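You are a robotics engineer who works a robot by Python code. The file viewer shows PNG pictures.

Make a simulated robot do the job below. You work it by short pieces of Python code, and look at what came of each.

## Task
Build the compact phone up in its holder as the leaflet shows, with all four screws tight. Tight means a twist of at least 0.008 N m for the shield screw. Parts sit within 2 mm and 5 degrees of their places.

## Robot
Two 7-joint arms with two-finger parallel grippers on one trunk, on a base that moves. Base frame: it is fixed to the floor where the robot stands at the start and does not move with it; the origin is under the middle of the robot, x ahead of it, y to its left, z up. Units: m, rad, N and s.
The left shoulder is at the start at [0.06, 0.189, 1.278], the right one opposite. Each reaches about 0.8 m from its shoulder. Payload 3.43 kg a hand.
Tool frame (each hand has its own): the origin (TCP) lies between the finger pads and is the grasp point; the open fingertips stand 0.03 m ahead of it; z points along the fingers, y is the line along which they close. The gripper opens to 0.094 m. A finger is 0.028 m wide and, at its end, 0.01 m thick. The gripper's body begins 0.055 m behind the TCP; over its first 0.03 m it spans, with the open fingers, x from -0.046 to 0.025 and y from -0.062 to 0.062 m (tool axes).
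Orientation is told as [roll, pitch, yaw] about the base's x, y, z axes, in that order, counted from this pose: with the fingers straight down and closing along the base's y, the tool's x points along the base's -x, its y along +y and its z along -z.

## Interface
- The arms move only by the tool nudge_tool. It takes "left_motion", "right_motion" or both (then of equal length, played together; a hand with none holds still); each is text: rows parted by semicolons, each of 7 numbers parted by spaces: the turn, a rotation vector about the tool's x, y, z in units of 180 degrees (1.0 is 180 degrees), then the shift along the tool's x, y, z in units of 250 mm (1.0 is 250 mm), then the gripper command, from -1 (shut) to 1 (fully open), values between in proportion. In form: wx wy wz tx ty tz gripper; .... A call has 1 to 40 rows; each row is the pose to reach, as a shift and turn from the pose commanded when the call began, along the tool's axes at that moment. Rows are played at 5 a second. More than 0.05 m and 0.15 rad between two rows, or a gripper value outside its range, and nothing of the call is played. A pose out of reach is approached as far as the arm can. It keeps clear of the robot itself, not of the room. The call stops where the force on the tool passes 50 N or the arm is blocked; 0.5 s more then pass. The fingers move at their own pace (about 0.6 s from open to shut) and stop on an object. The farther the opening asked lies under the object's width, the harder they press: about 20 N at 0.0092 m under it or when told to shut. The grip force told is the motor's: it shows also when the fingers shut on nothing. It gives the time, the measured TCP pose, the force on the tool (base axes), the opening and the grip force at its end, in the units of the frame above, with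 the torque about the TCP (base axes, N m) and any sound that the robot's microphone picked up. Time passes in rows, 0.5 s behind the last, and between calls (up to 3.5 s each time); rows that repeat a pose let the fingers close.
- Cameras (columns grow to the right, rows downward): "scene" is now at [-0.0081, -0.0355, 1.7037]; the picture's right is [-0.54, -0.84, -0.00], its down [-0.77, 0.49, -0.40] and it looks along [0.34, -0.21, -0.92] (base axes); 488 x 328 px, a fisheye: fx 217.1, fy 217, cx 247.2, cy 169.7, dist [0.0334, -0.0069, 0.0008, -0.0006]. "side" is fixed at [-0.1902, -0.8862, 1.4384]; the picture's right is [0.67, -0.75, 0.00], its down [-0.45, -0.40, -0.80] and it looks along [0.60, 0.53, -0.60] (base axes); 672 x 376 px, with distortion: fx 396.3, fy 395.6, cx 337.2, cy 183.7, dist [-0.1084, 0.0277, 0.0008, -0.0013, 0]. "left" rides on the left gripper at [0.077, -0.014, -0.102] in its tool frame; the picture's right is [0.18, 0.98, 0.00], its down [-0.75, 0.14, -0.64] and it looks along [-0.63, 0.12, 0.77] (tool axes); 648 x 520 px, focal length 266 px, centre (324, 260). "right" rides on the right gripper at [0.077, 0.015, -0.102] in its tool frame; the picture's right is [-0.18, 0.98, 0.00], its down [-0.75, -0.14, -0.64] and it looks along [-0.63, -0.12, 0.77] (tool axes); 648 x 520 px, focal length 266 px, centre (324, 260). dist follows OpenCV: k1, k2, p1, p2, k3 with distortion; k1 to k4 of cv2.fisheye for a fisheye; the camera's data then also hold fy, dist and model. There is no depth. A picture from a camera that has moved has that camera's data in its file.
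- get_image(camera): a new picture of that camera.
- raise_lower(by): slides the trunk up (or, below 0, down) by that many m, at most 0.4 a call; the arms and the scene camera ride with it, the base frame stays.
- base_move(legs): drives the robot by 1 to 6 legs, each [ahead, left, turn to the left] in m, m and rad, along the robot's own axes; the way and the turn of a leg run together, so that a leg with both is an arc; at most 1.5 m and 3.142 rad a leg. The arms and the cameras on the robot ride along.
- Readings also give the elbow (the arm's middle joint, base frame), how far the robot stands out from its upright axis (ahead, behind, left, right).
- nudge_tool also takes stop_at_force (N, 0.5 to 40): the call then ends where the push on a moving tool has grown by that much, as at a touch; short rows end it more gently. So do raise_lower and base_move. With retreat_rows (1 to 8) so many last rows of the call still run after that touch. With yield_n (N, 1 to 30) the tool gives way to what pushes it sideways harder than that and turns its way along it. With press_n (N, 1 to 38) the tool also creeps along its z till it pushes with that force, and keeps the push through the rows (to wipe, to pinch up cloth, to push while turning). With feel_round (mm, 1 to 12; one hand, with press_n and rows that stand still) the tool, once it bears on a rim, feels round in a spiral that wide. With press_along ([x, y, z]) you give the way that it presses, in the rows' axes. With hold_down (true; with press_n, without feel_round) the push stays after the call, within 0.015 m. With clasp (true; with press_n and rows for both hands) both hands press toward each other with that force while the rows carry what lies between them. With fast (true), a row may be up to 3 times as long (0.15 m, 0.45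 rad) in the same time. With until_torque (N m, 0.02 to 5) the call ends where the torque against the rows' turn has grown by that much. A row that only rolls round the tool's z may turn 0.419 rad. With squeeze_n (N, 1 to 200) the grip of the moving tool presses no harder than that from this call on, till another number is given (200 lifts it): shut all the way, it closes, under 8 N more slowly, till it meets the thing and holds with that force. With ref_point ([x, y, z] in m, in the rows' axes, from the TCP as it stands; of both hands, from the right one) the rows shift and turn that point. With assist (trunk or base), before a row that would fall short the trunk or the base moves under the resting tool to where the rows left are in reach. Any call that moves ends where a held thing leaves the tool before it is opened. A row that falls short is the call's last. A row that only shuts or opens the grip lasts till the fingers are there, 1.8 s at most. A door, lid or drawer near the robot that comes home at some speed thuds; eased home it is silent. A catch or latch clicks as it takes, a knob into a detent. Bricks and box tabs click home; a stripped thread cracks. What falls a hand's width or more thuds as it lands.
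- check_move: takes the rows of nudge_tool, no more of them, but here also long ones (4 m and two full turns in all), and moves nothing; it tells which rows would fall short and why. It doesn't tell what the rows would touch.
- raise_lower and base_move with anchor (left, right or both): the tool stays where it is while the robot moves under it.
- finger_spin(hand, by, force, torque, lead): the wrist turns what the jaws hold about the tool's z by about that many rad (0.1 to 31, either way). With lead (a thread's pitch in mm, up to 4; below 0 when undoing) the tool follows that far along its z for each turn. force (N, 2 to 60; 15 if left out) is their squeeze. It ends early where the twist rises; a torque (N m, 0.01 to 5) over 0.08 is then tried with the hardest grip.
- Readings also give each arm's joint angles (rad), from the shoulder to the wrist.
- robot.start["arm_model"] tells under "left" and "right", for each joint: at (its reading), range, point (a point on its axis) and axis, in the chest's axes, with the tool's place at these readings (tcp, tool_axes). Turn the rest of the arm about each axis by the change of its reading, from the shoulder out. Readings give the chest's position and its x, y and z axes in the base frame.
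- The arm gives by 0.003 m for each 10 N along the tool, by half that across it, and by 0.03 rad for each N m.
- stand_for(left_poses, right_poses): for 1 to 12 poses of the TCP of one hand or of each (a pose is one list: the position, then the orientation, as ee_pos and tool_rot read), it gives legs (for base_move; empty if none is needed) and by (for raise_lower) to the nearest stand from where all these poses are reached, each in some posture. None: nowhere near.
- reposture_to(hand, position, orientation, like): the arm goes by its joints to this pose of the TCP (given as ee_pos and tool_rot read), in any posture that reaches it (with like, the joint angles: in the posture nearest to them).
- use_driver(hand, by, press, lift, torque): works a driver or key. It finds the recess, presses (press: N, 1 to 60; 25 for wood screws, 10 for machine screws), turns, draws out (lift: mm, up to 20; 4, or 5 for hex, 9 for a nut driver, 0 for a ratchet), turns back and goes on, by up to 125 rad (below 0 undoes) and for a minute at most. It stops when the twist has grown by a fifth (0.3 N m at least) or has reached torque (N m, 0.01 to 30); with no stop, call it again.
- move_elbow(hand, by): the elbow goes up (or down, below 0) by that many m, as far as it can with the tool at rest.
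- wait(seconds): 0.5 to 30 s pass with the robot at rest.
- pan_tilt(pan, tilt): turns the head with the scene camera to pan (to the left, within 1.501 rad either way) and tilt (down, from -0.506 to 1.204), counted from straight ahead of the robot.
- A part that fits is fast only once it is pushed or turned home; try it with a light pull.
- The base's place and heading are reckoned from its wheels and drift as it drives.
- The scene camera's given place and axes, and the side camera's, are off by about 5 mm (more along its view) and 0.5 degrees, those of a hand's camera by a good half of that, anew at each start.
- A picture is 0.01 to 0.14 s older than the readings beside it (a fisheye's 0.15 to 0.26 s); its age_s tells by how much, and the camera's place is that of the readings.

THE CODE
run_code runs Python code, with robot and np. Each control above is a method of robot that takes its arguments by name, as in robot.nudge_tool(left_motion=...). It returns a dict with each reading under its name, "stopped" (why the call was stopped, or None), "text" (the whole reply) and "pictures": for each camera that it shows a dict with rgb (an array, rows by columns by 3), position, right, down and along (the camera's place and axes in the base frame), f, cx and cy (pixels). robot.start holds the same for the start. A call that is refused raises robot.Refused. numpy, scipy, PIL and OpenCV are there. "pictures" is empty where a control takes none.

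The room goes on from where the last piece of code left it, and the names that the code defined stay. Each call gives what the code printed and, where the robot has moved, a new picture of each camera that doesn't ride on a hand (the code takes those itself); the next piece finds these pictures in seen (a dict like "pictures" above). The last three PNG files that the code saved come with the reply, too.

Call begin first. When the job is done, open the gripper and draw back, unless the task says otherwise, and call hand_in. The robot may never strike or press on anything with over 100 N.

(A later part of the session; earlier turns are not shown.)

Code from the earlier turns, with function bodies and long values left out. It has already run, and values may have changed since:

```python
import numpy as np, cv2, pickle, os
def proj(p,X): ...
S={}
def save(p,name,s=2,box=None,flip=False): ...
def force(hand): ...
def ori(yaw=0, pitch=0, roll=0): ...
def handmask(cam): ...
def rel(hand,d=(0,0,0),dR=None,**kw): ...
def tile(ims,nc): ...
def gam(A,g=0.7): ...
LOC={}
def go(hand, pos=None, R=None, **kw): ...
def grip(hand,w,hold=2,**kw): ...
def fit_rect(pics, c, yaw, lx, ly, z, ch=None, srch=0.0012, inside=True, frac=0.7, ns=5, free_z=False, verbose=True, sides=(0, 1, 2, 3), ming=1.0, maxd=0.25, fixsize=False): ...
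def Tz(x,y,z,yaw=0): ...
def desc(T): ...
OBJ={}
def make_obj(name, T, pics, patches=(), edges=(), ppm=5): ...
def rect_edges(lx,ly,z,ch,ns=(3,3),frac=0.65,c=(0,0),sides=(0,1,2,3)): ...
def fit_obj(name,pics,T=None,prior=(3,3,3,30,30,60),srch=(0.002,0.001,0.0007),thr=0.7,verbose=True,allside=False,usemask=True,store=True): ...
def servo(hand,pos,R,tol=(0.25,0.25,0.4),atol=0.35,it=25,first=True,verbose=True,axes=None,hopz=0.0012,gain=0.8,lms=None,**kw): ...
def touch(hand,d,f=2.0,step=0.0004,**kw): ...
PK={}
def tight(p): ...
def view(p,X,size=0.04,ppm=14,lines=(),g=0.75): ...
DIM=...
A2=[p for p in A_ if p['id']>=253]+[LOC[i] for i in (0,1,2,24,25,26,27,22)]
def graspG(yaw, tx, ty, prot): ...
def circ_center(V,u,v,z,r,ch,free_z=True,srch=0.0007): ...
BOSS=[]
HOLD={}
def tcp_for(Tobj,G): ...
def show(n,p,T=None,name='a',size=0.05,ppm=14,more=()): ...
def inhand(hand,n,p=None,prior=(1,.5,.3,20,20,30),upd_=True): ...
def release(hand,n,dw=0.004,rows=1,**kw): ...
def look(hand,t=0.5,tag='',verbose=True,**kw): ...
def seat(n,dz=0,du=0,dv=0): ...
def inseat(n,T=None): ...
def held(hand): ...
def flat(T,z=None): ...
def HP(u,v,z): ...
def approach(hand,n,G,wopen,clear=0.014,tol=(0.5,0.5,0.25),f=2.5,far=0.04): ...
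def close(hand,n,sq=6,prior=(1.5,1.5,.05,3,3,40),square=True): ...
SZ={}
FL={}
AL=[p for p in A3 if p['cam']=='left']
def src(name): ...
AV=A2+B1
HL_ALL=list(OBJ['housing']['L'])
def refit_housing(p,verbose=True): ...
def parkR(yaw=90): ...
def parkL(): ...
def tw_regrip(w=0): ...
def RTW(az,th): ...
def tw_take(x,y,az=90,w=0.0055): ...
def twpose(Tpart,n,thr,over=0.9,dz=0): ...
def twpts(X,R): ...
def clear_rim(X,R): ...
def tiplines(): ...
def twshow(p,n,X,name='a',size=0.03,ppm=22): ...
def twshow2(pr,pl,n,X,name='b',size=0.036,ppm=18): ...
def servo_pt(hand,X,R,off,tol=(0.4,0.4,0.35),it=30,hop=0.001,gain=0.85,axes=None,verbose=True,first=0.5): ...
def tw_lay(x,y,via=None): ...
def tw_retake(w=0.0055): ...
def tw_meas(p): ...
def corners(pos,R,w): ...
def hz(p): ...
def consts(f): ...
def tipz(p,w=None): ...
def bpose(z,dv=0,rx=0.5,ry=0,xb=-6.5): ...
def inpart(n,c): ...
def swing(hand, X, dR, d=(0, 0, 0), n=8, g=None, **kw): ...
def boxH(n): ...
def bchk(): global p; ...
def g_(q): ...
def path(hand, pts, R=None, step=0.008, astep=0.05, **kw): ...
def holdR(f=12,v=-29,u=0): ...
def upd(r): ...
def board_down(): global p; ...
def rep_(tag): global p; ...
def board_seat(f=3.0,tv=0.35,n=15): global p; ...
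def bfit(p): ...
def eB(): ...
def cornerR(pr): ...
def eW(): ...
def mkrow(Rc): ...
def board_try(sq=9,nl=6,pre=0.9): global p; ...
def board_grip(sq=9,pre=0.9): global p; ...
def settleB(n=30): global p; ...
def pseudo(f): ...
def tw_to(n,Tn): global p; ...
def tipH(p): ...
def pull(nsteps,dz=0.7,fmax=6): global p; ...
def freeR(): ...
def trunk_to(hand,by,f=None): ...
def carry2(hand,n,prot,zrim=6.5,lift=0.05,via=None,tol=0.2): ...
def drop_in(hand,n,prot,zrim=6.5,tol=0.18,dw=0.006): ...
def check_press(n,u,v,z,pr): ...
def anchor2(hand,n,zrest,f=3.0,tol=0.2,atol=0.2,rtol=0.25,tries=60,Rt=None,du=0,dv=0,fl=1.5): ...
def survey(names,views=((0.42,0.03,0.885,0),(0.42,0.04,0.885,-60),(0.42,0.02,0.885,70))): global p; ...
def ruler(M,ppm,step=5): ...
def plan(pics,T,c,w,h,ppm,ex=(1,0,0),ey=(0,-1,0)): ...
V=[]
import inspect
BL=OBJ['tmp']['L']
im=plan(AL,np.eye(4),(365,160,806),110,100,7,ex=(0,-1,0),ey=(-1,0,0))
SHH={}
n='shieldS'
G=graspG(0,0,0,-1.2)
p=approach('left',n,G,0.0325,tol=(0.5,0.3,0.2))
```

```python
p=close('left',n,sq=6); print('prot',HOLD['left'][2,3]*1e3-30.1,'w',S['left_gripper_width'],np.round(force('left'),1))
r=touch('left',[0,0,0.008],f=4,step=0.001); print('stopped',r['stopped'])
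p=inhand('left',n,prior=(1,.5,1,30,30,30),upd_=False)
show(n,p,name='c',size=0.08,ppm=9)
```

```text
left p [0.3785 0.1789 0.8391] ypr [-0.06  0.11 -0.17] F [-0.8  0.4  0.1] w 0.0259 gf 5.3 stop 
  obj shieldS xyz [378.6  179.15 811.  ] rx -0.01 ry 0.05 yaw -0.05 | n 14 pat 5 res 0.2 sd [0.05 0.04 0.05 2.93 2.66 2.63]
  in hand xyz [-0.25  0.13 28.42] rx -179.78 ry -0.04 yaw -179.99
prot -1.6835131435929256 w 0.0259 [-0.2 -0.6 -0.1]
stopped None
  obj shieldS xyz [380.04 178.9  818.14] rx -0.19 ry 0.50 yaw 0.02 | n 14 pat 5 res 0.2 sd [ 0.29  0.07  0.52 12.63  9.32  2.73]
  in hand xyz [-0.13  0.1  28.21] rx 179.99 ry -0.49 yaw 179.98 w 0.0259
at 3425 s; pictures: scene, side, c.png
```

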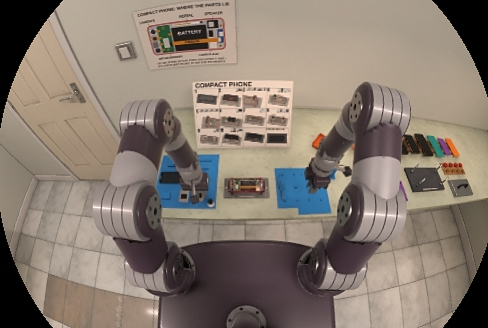

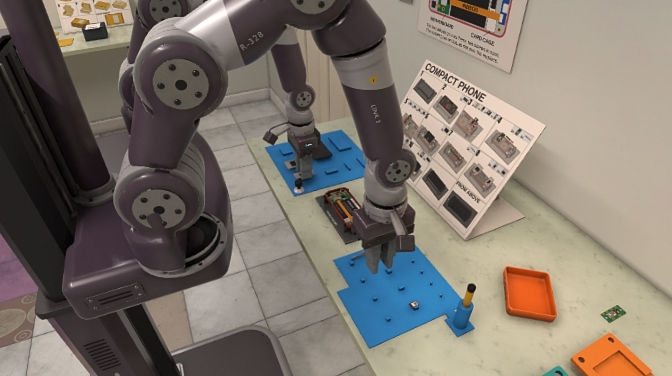

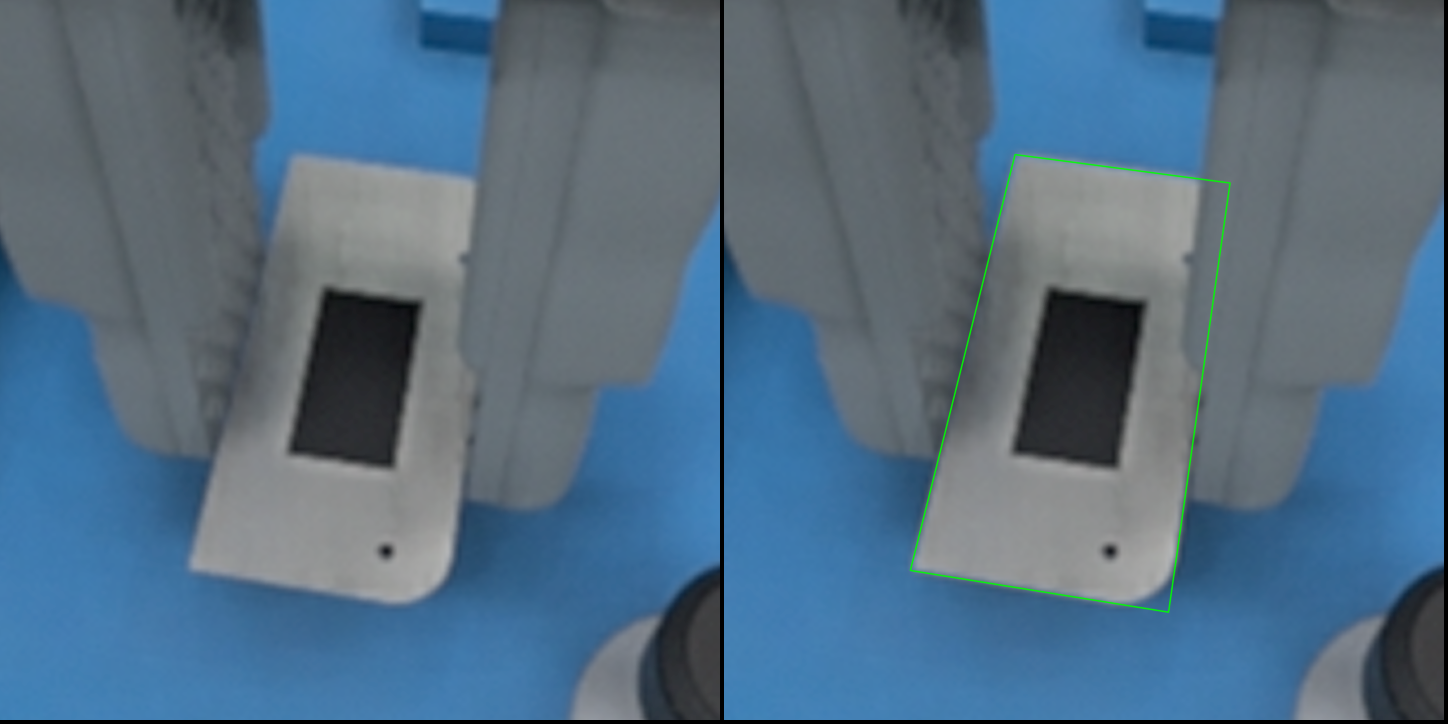

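```python
prot=HOLD['left'][2,3]*1e3-30.1
rel('left',[0,0,0.055],step=0.015,quiet=True)
pos,R=tcp_for(seat(n,12,0,0.25),HOLD['left'])
go('left',pos+[0,0,0.035],R,step=0.02,quiet=True)
p=look('left',verbose=False); refit_housing(p)
pos,R=tcp_for(seat(n,12,0,0.25),HOLD['left'])
p=servo('left',pos,R,tol=(0.5,0.5,0.7),atol=0.3); refit_housing(p)
p=inhand('left',n,p,prior=(1,.3,.05,3,3,10),upd_=False)
print(inseat(n,held('left')))
save(view(p,HP(0,-40,5),0.1,8),'c',1)
```

```text
housing xyz [418.9   -1.38 825.8 ] rx 0.00 ry 0.00 yaw 0.26 n 25
  servo left it 7 ok err mm [-0.47  0.15 -0.69] deg [-0.11 -0.   -0.21] sd [0.04 0.03 0.04] id 2225 F [ 0.4 -0.2 -0.1]
  housing xyz [418.88  -1.4  825.8 ] rx 0.00 ry 0.00 yaw 0.27 n 18
  obj shieldS xyz [418.58 -51.48 837.11] rx -0.12 ry 0.08 yaw 0.04 | n 14 pat 5 res 0.3 sd [0.05 0.04 0.05 2.93 2.66 2.52]
  in hand xyz [-0.25  0.12 28.42] rx 179.99 ry -0.12 yaw -179.99 w 0.0259
xyz [-0.46  0.36 11.31] rx -0.11 ry -0.00 yaw -0.23
at 3436 s; pictures: scene, side, c.png
```

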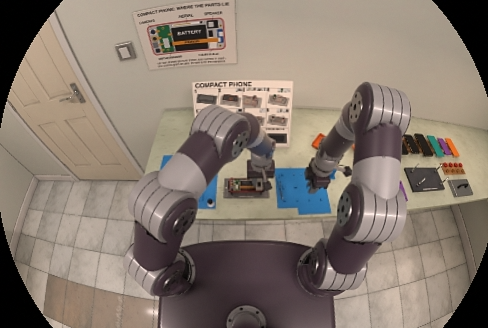

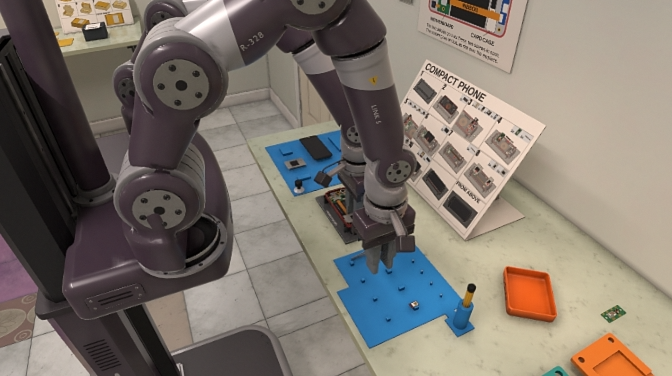

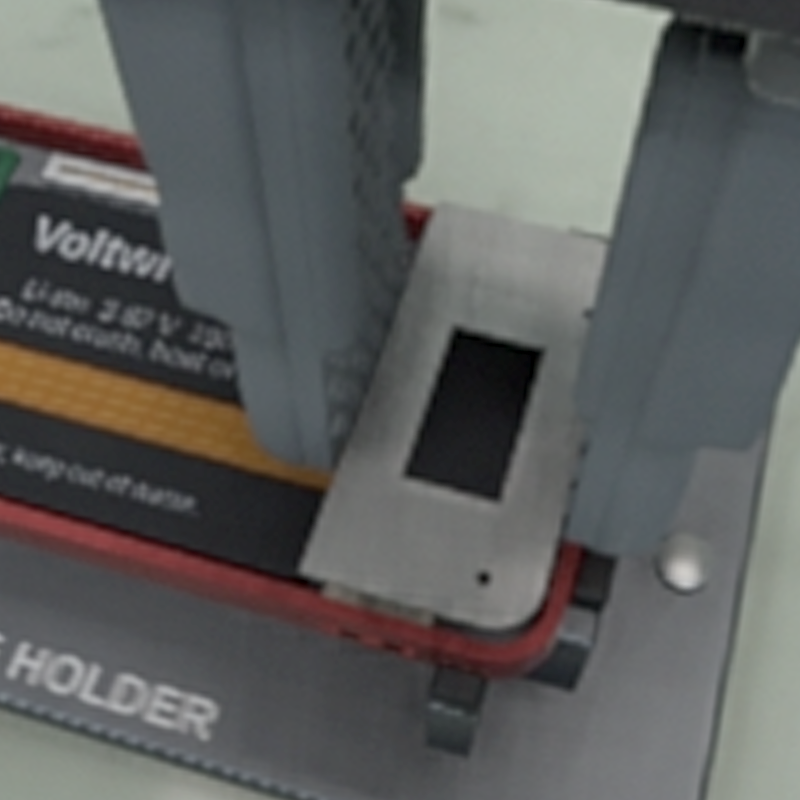

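```python
zr=6.5-prot
pos,R=tcp_for(seat(n,zr+1.4,0,0.2),HOLD['left'])
r=go('left',pos,R,step=0.001,stop_at_force=2.5,quiet=True)
p=anchor2('left',n,zr,f=3.0,tol=0.12,atol=0.15,rtol=0.4,tries=90,dv=0.2)
print(inseat(n,held('left')))
save(view(p,HP(0,-48,5),0.08,10),'c',1)
```

```text
anchored after 10 err [0.06 0.11 8.  ] deg [-0.16 -0.02  0.08] F [ 0.5 -0.3  2.9] housing xyz [418.88  -1.35 825.8 ] rx 0.00 ry 0.00 yaw 0.25
xyz [0.06 0.31 8.  ] rx -0.16 ry -0.02 yaw 0.08
at 3447 s; pictures: scene, side, c.png
```

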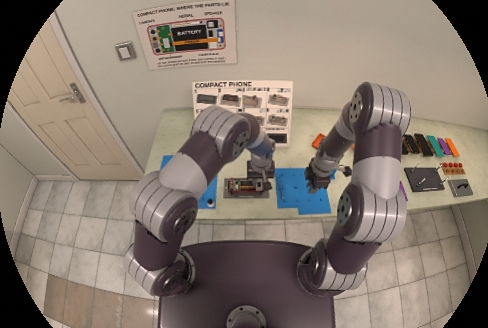

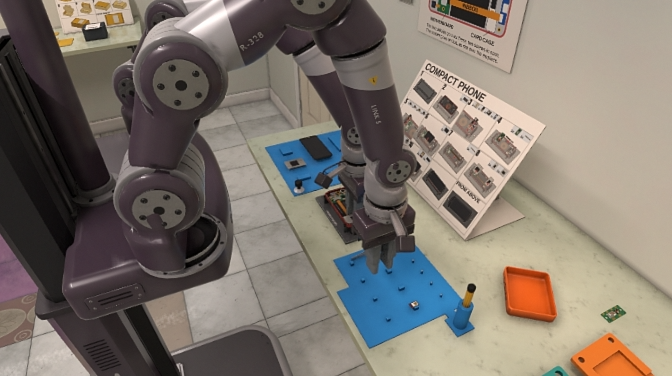

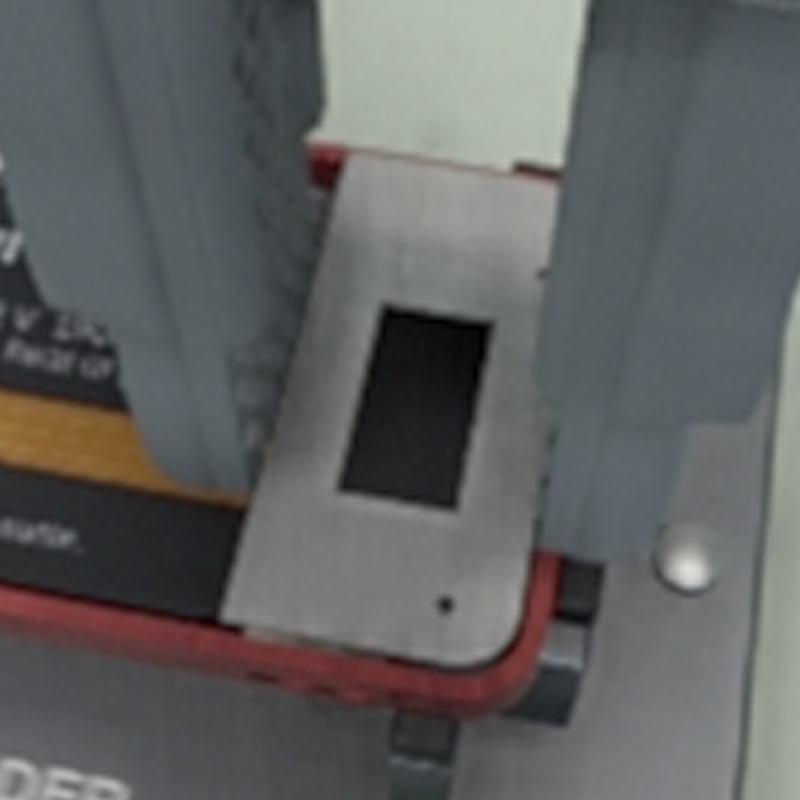

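```python
Tb,p0,p=release('left',n,0.0036); print('hand shift',np.round((p['tcpv'][0]-p0['tcpv'][0])*1e3,2),np.round(force('left'),1))
refit_housing(p)
fit_obj(n,tight(p),seat(n,5.2),prior=(1,1,1,30,30,20)); print(inseat(n))
r=touch('left',[0,0,0.014],f=5,step=0.002); print(r['stopped'])
grip('left',0.07,hold=0); p=look('left',verbose=False); refit_housing(p)
fit_obj(n,tight(p),seat(n,5.2),prior=(1,1,1,30,30,20)); print(inseat(n))
save(view(p,HP(0,-48,5),0.08,10),'c',1)
```

```text
hand shift [-0.11  0.15 -0.04] [ 0.6 -1.1  2.7]
  housing xyz [418.84  -1.38 825.8 ] rx 0.00 ry 0.00 yaw 0.27 n 14
  obj shieldS xyz [418.55 -51.57 831.59] rx -0.24 ry 1.07 yaw 0.46 | n 16 pat 6 res 0.3 sd [ 0.27  0.05  0.49 10.61  8.46  2.38]
xyz [-0.44  0.25  5.79] rx -0.24 ry 1.07 yaw 0.19
None
left p [ 0.4172 -0.0511  0.8748] ypr [0.4  0.06 0.06] F [-0.4 -0.3 -0.1] w 0.0699 gf 0.1 stop 
  housing xyz [418.84  -1.38 825.8 ] rx 0.00 ry 0.00 yaw 0.26 n 13
  obj shieldS xyz [418.8  -51.54 831.3 ] rx -0.94 ry 0.70 yaw 0.50 | n 16 pat 6 res 0.3 sd [ 0.28  0.06  0.54 11.77  9.35  2.52]
xyz [-0.19  0.28  5.5 ] rx -0.94 ry 0.70 yaw 0.24
at 3451 s; pictures: scene, side, c.png
```

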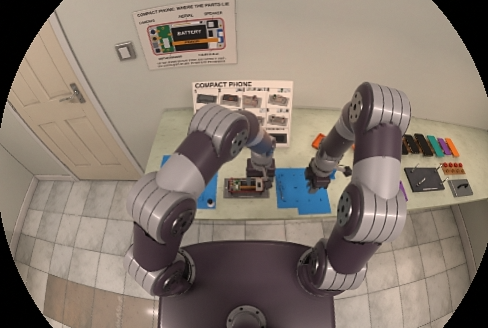

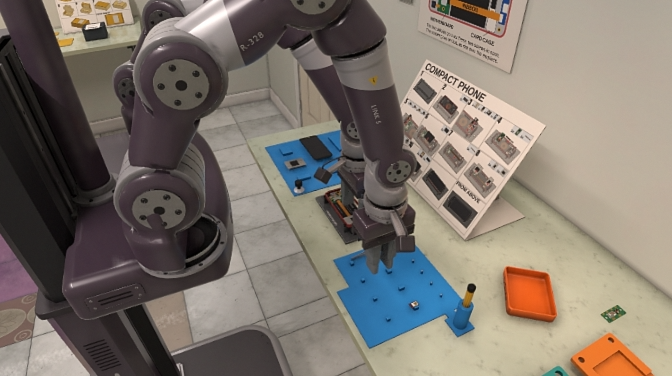

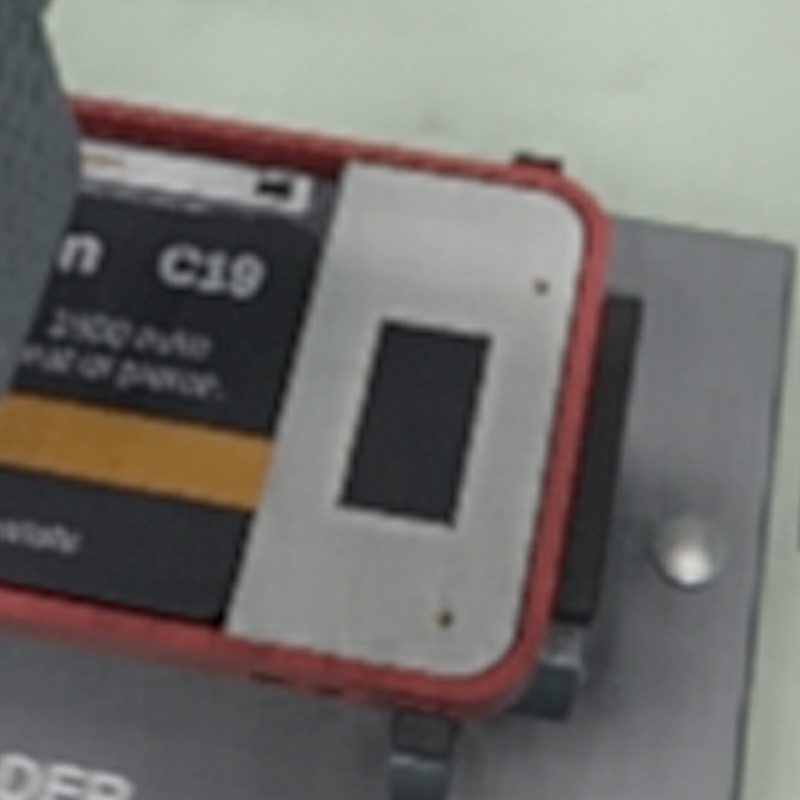

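```python
def sviews(views,hand='left'):
    V=[]
    for (x,y,z,yw) in views:
        go(hand,(x,y,z),ori(yw),quiet=True); p=look(hand,verbose=False); V.append(tight(p))
    T=fit_obj('housing',V,prior=(.6,.6,.02,.3,.3,5),verbose=False,srch=(0.0012,0.0007)); OBJ['housing']['T']=flat(T,0.8258); print('housing',desc(OBJ['housing']['T']),OBJ['housing']['n'])
    return V
grip('left',0.09,hold=0)
V=sviews([(0.43,-0.045,0.88,0),(0.42,-0.04,0.88,-70),(0.42,-0.04,0.88,70),(0.42,-0.045,0.88,150)])
fit_obj(n,V,seat(n,5.2),prior=(1,1,1,40,40,20),allside=True); print(inseat(n))
save(tile([view(q,HP(0,-50,5),0.07,9) for q in V],2),'c',1)
```

```text
left p [ 0.4171 -0.0508  0.875 ] ypr [0.4  0.06 0.06] F [-0.2 -0.6  0. ] w 0.0902 gf 0.0 stop 
  >> left hand out of reach, approached as far as the arm can: row 12 (row 12: joint 7 at its end (1 is at the shoulder); short by 0.001 m and 0.052 rad)
Traceback (most recent call last):
  File "code305", line 8, in <module>
    V=sviews([(0.43,-0.045,0.88,0),(0.42,-0.04,0.88,-70),(0.42,-0.04,0.88,70),(0.42,-0.045,0.88,150)])
  File "code305", line 4, in sviews
    go(hand,(x,y,z),ori(yw),quiet=True); p=look(hand,verbose=False); V.append(tight(p))
    ~~^^^^^^^^^^^^^^^^^^^^^^^^^^^^^^^^^
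Halt: move ended early
at 3465 s; pictures: scene, side
```

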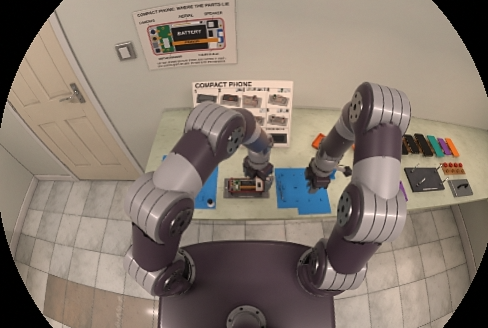

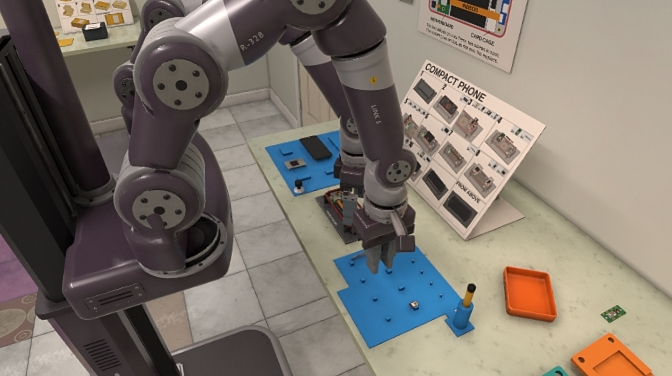

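```python
p=look('left',verbose=False)
V=[tight(LOC[k]) for k in sorted(LOC)[-4:]]
T=fit_obj('housing',V,prior=(.6,.6,.02,.3,.3,5),verbose=True,srch=(0.0012,0.0007)); OBJ['housing']['T']=flat(T,0.8258)
fit_obj(n,V,seat(n,5.2),prior=(1,1,1,40,40,20),allside=True); print(inseat(n))
save(tile([view(q,HP(0,-50,5),0.07,9) for q in V],2),'c',1)
```

```text
obj housing xyz [418.78  -1.44 825.83] rx 0.00 ry 0.00 yaw 0.24 | n 106 pat 46 res 0.4 sd [0.01 0.01 0.02 0.29 0.3  0.54]
  obj shieldS xyz [419.01 -51.5  830.75] rx -0.43 ry -0.06 yaw 0.27 | n 80 pat 24 res 0.4 sd [0.02 0.02 0.04 6.27 2.99 1.31]
xyz [0.1  0.38 4.95] rx -0.43 ry -0.06 yaw 0.03
at 3465 s; pictures: scene, side, c.png
```

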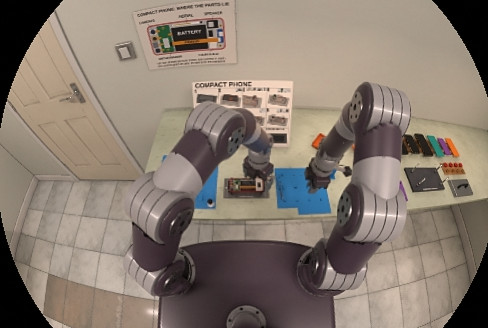

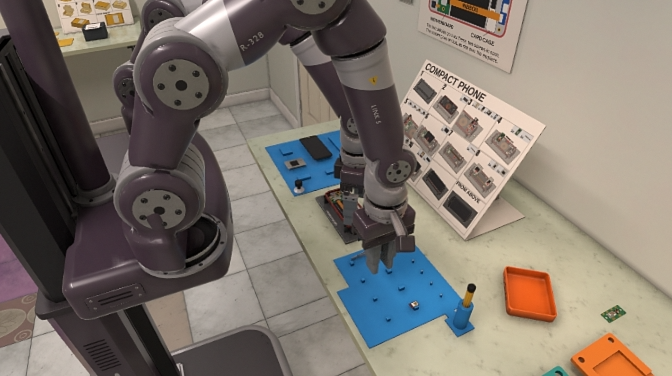

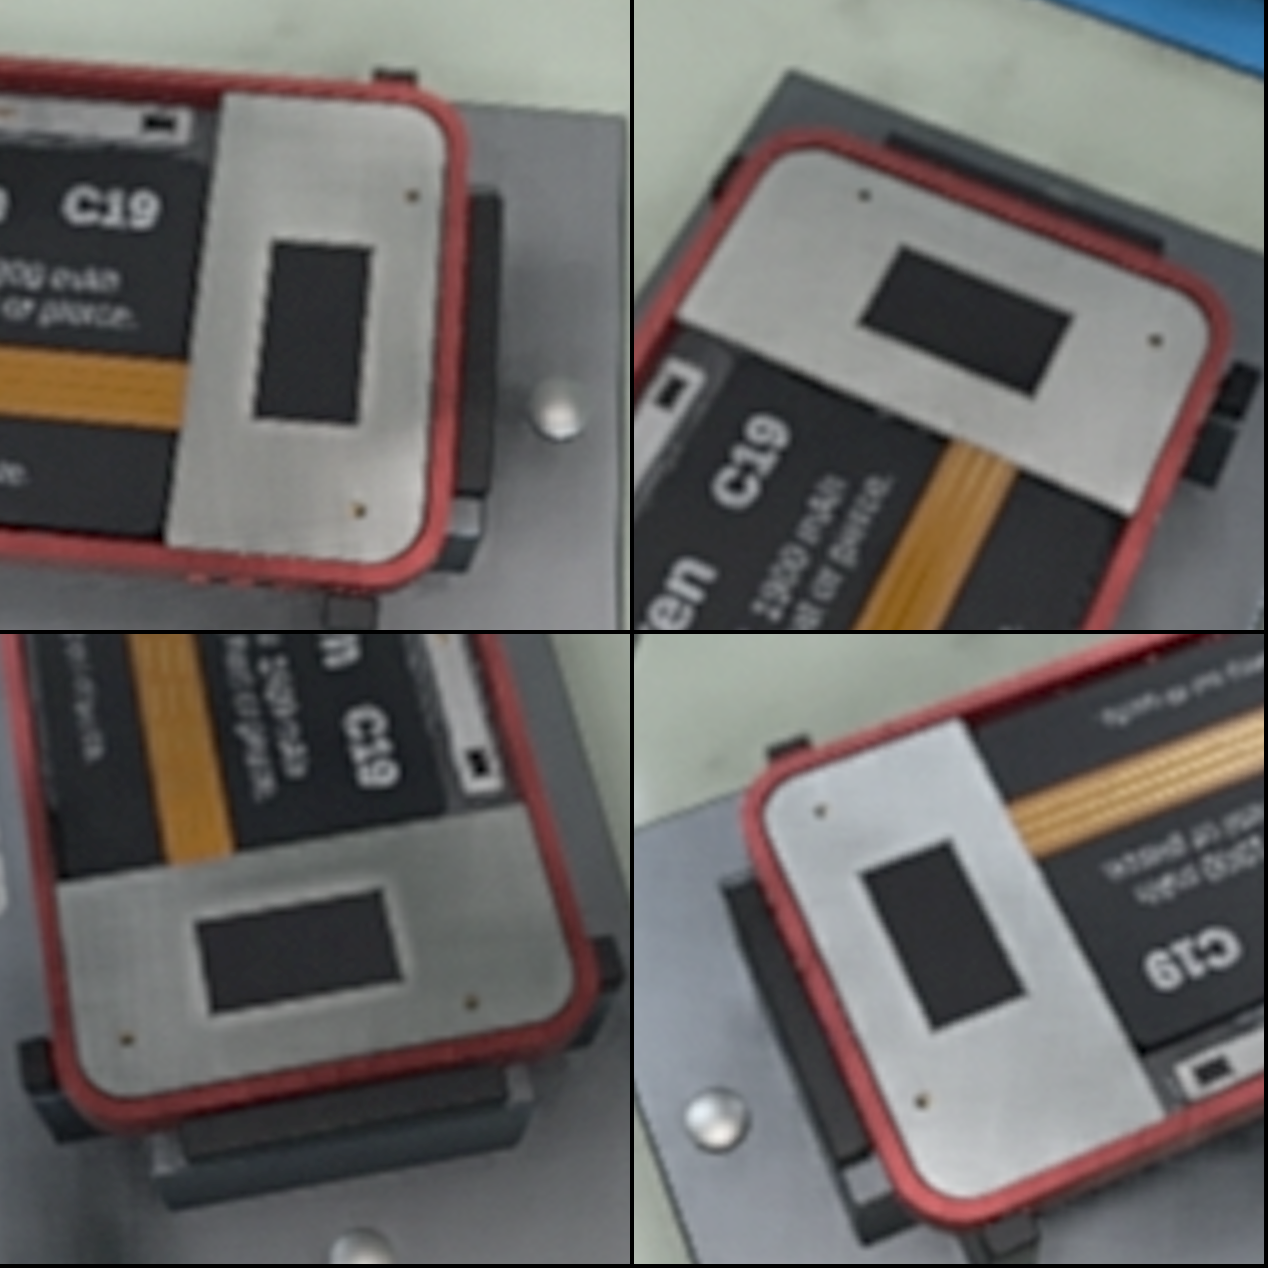

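```python
OBJ['housing']['L']=list(HL_ALL[:2])+BL
go('left',(0.42,0.0,0.90),ori(70),quiet=True)
go('left',(0.40,0.15,0.90),ori(0),quiet=True); look('left',verbose=False)
n='shieldL'
G=graspG(0,0,0,-1.15)
p=approach('left',n,G,0.0455,tol=(0.5,0.3,0.2))
p=close('left',n,sq=6); prot=HOLD['left'][2,3]*1e3-30.1; print('prot',prot,'w',S['left_gripper_width'],np.round(force('left'),1))
show(n,p,name='c',size=0.08,ppm=9)
```

```text
servo left it 4 ok err mm [ 0.1  -0.32  0.6 ] deg [ 0.04  0.16 -0.24] sd [0.03 0.03 0.03] id 2248 F [ 0.2 -0.1 -0.4]
  obj shieldL xyz [378.79 248.57 811.01] rx 0.02 ry 0.02 yaw 0.06 | n 18 pat 6 res 0.5 sd [0.04 0.03 0.05 1.95 1.87 1.97]
  servo left it 10 ok err mm [ 0.08 -0.11 -0.12] deg [ 0.02 -0.29  0.1 ] sd [0.02 0.03 0.03] id 2259 F [ 0.1 -0.4  0.1]
left p [0.3786 0.2481 0.8398] ypr [0.17 0.17 0.06] F [0.2 0.1 0.6] w 0.0391 gf 5.0 stop 
  obj shieldL xyz [378.93 248.96 811.02] rx 0.12 ry -0.07 yaw 0.04 | n 18 pat 6 res 0.8 sd [0.05 0.03 0.05 2.8  2.5  2.  ]
  in hand xyz [-0.4   0.15 28.73] rx 179.98 ry -0.20 yaw -179.92
prot -1.3670817860500364 w 0.0391 [ 0.3 -0.5  0.7]
at 3491 s; pictures: scene, side, c.png
```

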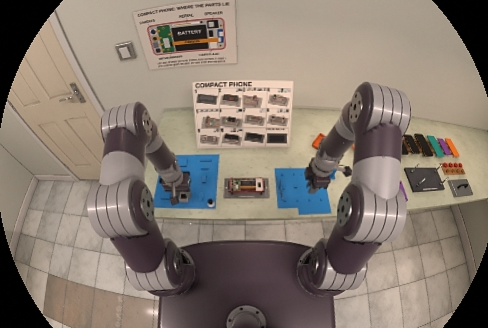

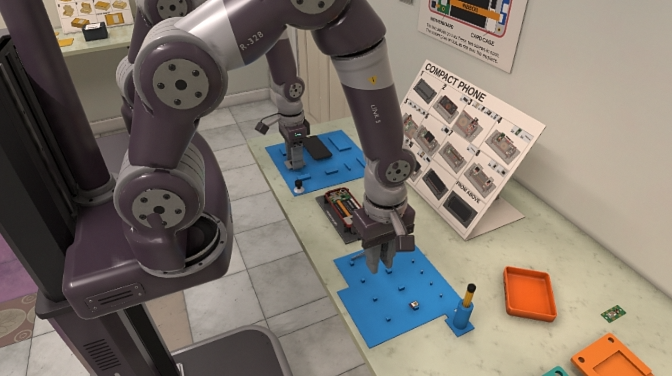

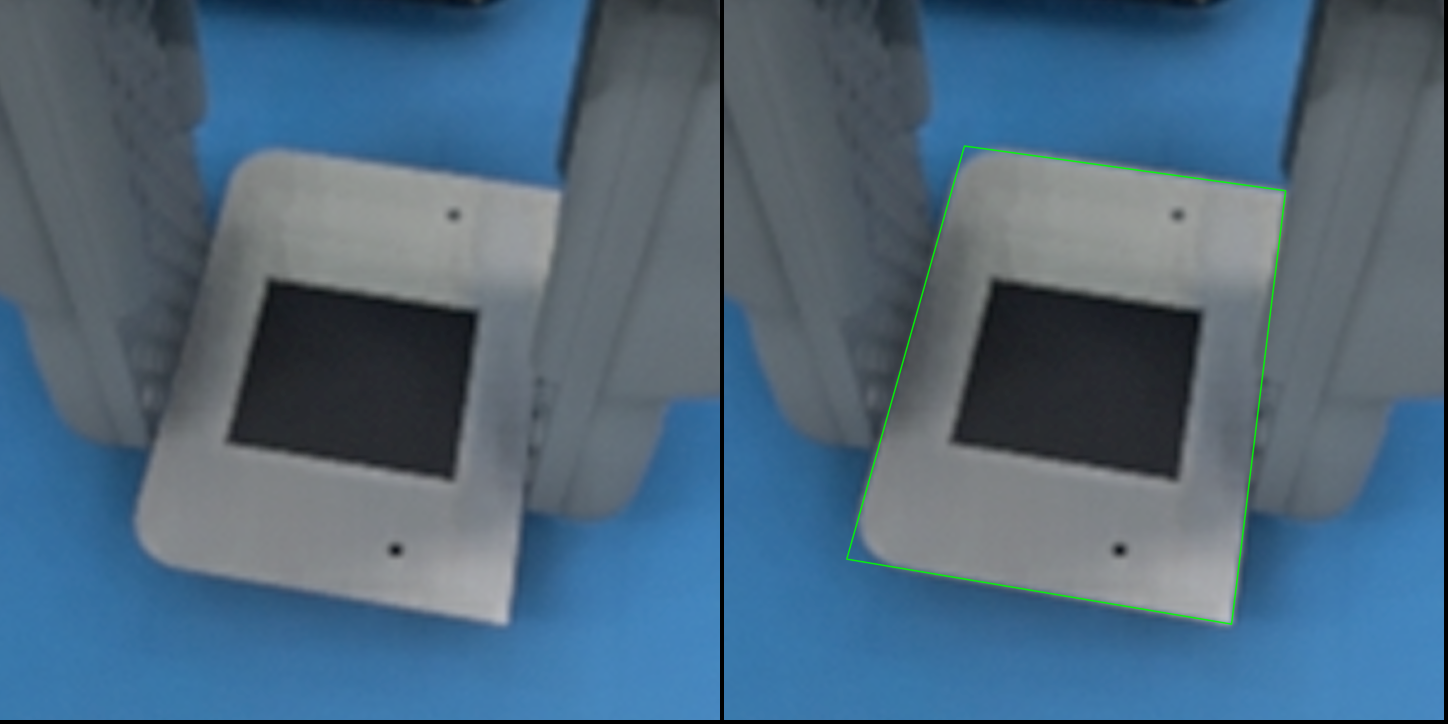

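```python
r=touch('left',[0,0,0.008],f=4,step=0.001); print('stopped',r['stopped'])
assert not r['stopped']
p=inhand('left',n,prior=(1,.5,1,30,30,30),upd_=False)
rel('left',[0,0,0.055],step=0.015,quiet=True)
pos,R=tcp_for(seat(n,12,0,-0.1),HOLD['left'])
go('left',pos+[0,0,0.035],R,step=0.02,quiet=True)
p=look('left',verbose=False); refit_housing(p)
pos,R=tcp_for(seat(n,12,0,-0.1),HOLD['left'])
p=servo('left',pos,R,tol=(0.5,0.5,0.7),atol=0.3); refit_housing(p)
p=inhand('left',n,p,prior=(1,.3,.05,3,3,10),upd_=False)
print(inseat(n,held('left')))
save(view(p,HP(0,30,5),0.12,7),'c',1)
```

```text
stopped None
  obj shieldL xyz [378.41 248.95 819.55] rx 0.71 ry 0.60 yaw 0.18 | n 18 pat 6 res 0.3 sd [0.17 0.04 0.29 6.94 5.84 2.08]
  in hand xyz [ 0.16  0.08 27.67] rx -179.31 ry -0.75 yaw 179.96 w 0.0391
  housing xyz [418.85  -1.5  825.8 ] rx 0.00 ry 0.00 yaw 0.21 n 20
  servo left it 1 ok err mm [-0.17 -0.01 -0.58] deg [ 0.04  0.01 -0.11] sd [0.03 0.03 0.04] id 2264 F [ 0.3  0.5 -0.3]
  housing xyz [418.81  -1.49 825.8 ] rx 0.00 ry 0.00 yaw 0.19 n 16
  obj shieldL xyz [418.52  42.37 837.24] rx 0.16 ry -0.05 yaw -0.03 | n 18 pat 6 res 0.8 sd [0.05 0.03 0.05 2.79 2.5  1.96]
  in hand xyz [-0.42  0.16 28.71] rx -179.87 ry -0.14 yaw -179.87 w 0.0391
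xyz [-0.15 -0.1  11.42] rx 0.04 ry 0.01 yaw -0.09
at 3501 s; pictures: scene, side, c.png
```

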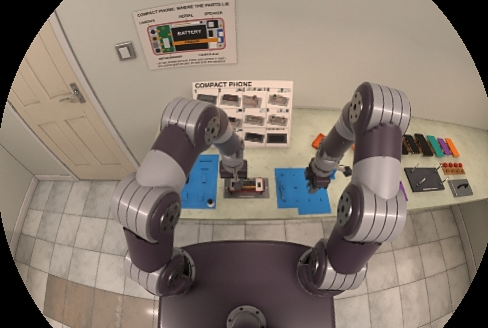

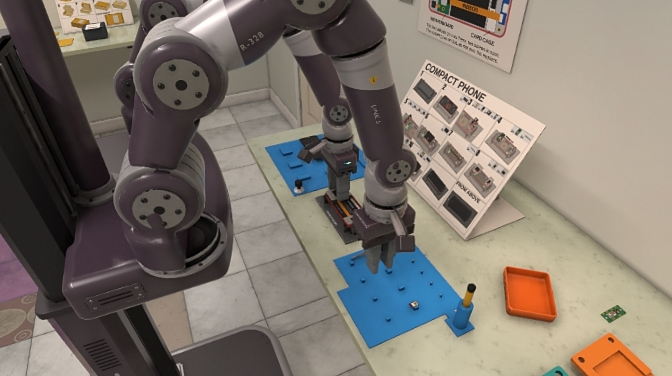

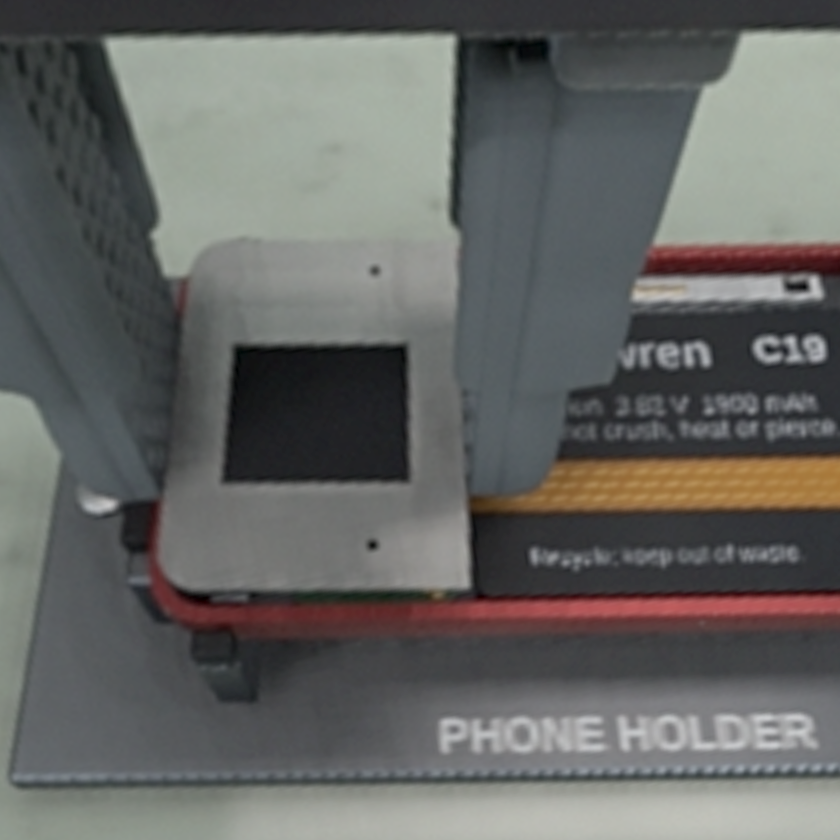

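```python
zr=6.5-prot
pos,R=tcp_for(seat(n,zr+1.4,0,-0.1),HOLD['left'])
r=go('left',pos,R,step=0.001,stop_at_force=2.5,quiet=True)
p=anchor2('left',n,zr,f=3.0,tol=0.1,atol=0.12,rtol=0.4,tries=120,du=0.03,dv=-0.08)
print(inseat(n,held('left')))
Tb,p0,p=release('left',n,0.0036); print('hand shift',np.round((p['tcpv'][0]-p0['tcpv'][0])*1e3,2),np.round(force('left'),1))
r=touch('left',[0,0,0.014],f=5,step=0.002); print(r['stopped'])
assert not r['stopped']
grip('left',0.09,hold=0)
V=sviews([(0.43,0.045,0.88,0),(0.42,0.04,0.88,-70),(0.42,0.035,0.88,70)])
fit_obj(n,V,seat(n,5.2),prior=(1,1,1,40,40,20),allside=True); print(inseat(n))
save(tile([view(q,HP(0,44,5),0.075,8) for q in V],2),'c',1)
```

```text
anchored after 71 err [ 0.07 -0.08  7.91] deg [-0.17  0.07 -0.1 ] F [ 0.3 -0.9  2.2] housing xyz [419.05  -1.21 825.8 ] rx 0.00 ry 0.00 yaw -0.23
xyz [ 0.1  -0.16  7.91] rx -0.17 ry 0.07 yaw -0.10
hand shift [-0.13 -0.4  -0.11] [ 0.5 -0.4  2.9]
None
left p [0.417  0.0443 0.8739] ypr [-0.34  0.   -0.11] F [ 0.1 -0.1 -0.4] w 0.09 gf 0.2 stop 
housing xyz [418.98  -0.98 825.8 ] rx 0.00 ry 0.00 yaw -0.12 70
  obj shieldL xyz [419.    42.61 830.71] rx -1.46 ry -0.03 yaw -0.34 | n 60 pat 18 res 0.4 sd [0.02 0.02 0.05 4.07 3.08 1.28]
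xyz [-0.05 -0.37  4.91] rx -1.46 ry -0.03 yaw -0.23
at 3581 s; pictures: scene, side, c.png
```

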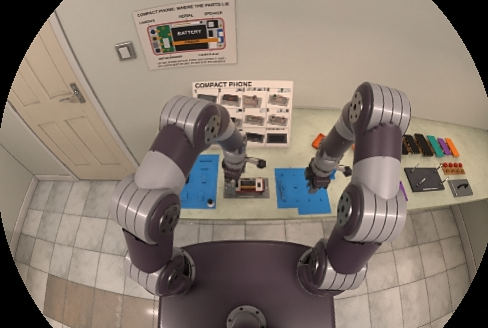

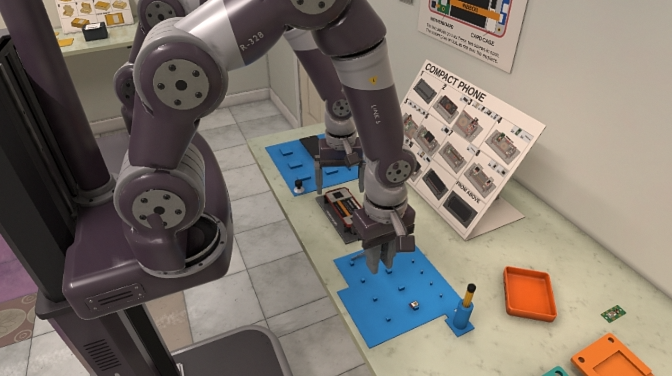

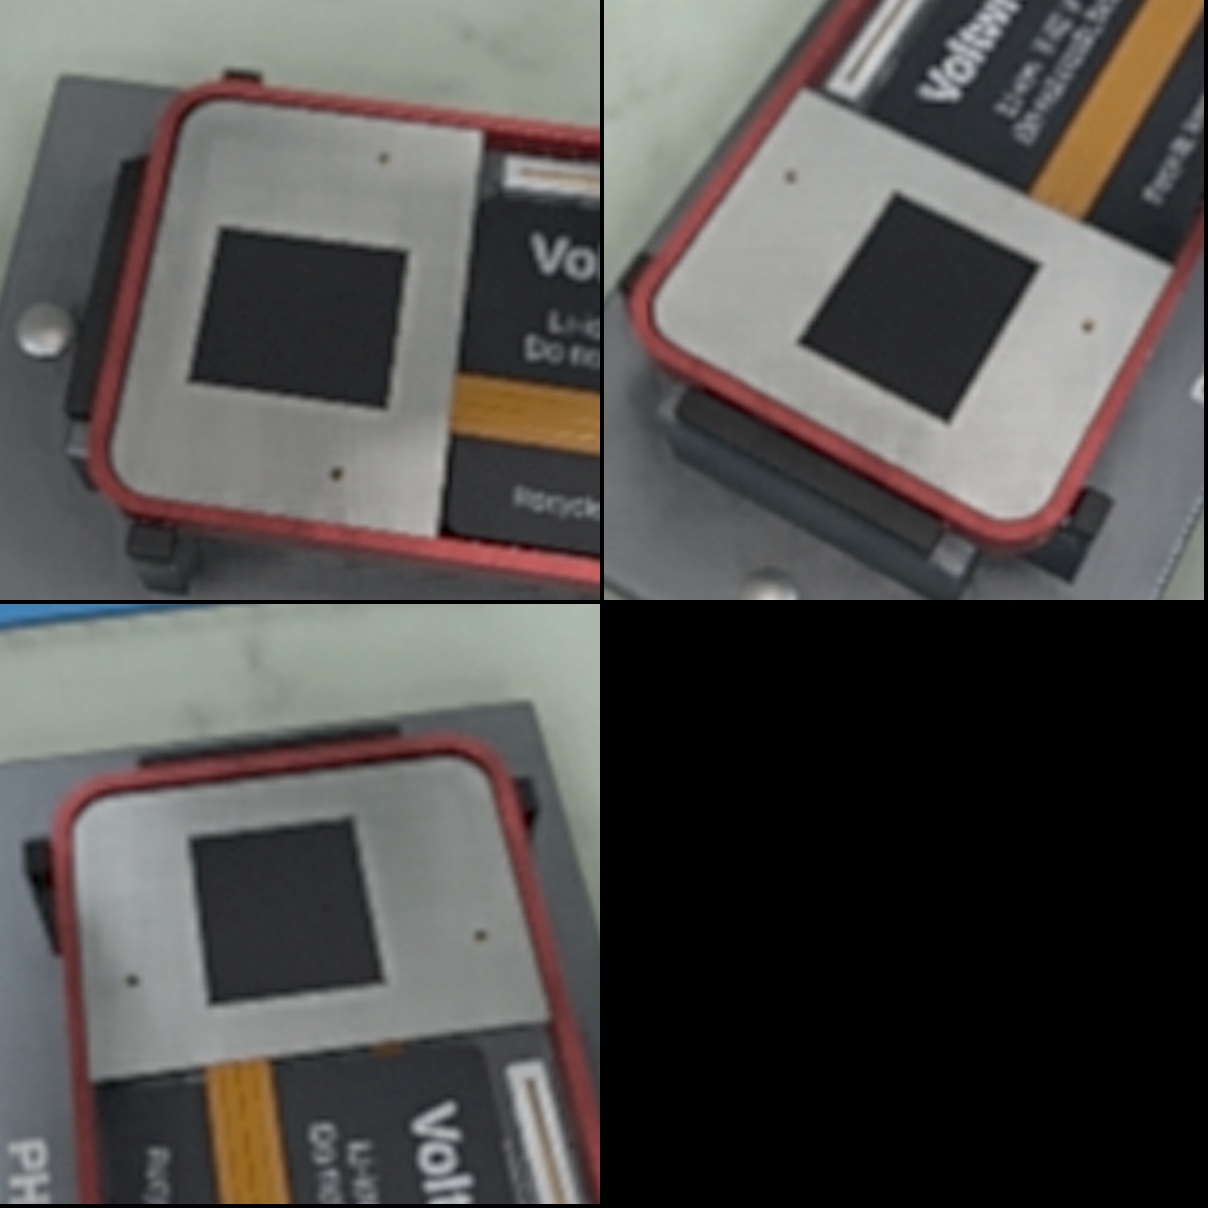

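```python
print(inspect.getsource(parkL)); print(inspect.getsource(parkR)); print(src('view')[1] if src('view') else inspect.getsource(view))
print(len(A2),len(AV))
allR=[q for q in A2+AV if q['cam']=='right']
X=np.array([0.471,-0.366,0.87])
def seesX(q,X):
    uv=proj(q,np.array(X,float)); return 20<uv[0]<628 and 20<uv[1]<500 and (np.array(X)-q['position'])@q['along']>0 and handmask(q['cam'])[int(uv[1]),int(uv[0])]
c=sorted([q for q in allR if seesX(q,X)],key=lambda q:np.linalg.norm(q['position']-X))
print([(np.round(q['position'],3)) for q in c[:6]])
save(tile([view(q,X,0.16,3.5) for q in c[:6]],3),'b',1)
X=np.array([0.4788,-0.25,0.81])
c=sorted([q for q in allR if seesX(q,X)],key=lambda q:np.linalg.norm(q['position']-X))
print([(np.round(q['position'],3)) for q in c[:6]])
save(tile([view(q,np.array([0.4788,-0.234,0.808]),0.02,24) for q in c[:6]],3),'c',1)
```

```text
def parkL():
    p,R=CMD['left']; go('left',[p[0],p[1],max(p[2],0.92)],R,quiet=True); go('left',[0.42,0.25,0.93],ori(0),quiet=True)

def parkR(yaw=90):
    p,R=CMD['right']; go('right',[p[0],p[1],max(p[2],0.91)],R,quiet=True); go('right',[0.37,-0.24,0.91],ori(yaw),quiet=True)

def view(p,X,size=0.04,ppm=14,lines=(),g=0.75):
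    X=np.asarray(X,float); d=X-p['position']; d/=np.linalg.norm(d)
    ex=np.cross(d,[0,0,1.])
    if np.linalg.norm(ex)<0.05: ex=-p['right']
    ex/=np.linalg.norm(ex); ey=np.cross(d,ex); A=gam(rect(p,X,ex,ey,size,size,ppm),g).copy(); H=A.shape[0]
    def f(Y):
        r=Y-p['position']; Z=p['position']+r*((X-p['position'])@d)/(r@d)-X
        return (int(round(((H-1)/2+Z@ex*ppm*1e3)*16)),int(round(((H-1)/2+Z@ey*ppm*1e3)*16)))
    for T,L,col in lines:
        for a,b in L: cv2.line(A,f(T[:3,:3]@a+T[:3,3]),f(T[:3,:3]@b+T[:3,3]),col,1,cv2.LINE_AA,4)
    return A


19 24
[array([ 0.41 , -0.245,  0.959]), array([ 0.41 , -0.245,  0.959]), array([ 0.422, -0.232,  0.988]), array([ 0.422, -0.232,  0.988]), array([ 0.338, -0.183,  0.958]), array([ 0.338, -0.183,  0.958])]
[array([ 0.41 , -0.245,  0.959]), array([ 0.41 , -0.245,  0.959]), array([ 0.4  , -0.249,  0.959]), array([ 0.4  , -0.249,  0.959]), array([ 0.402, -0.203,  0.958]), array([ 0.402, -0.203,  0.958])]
at 3581 s; pictures: b.png, c.png
```

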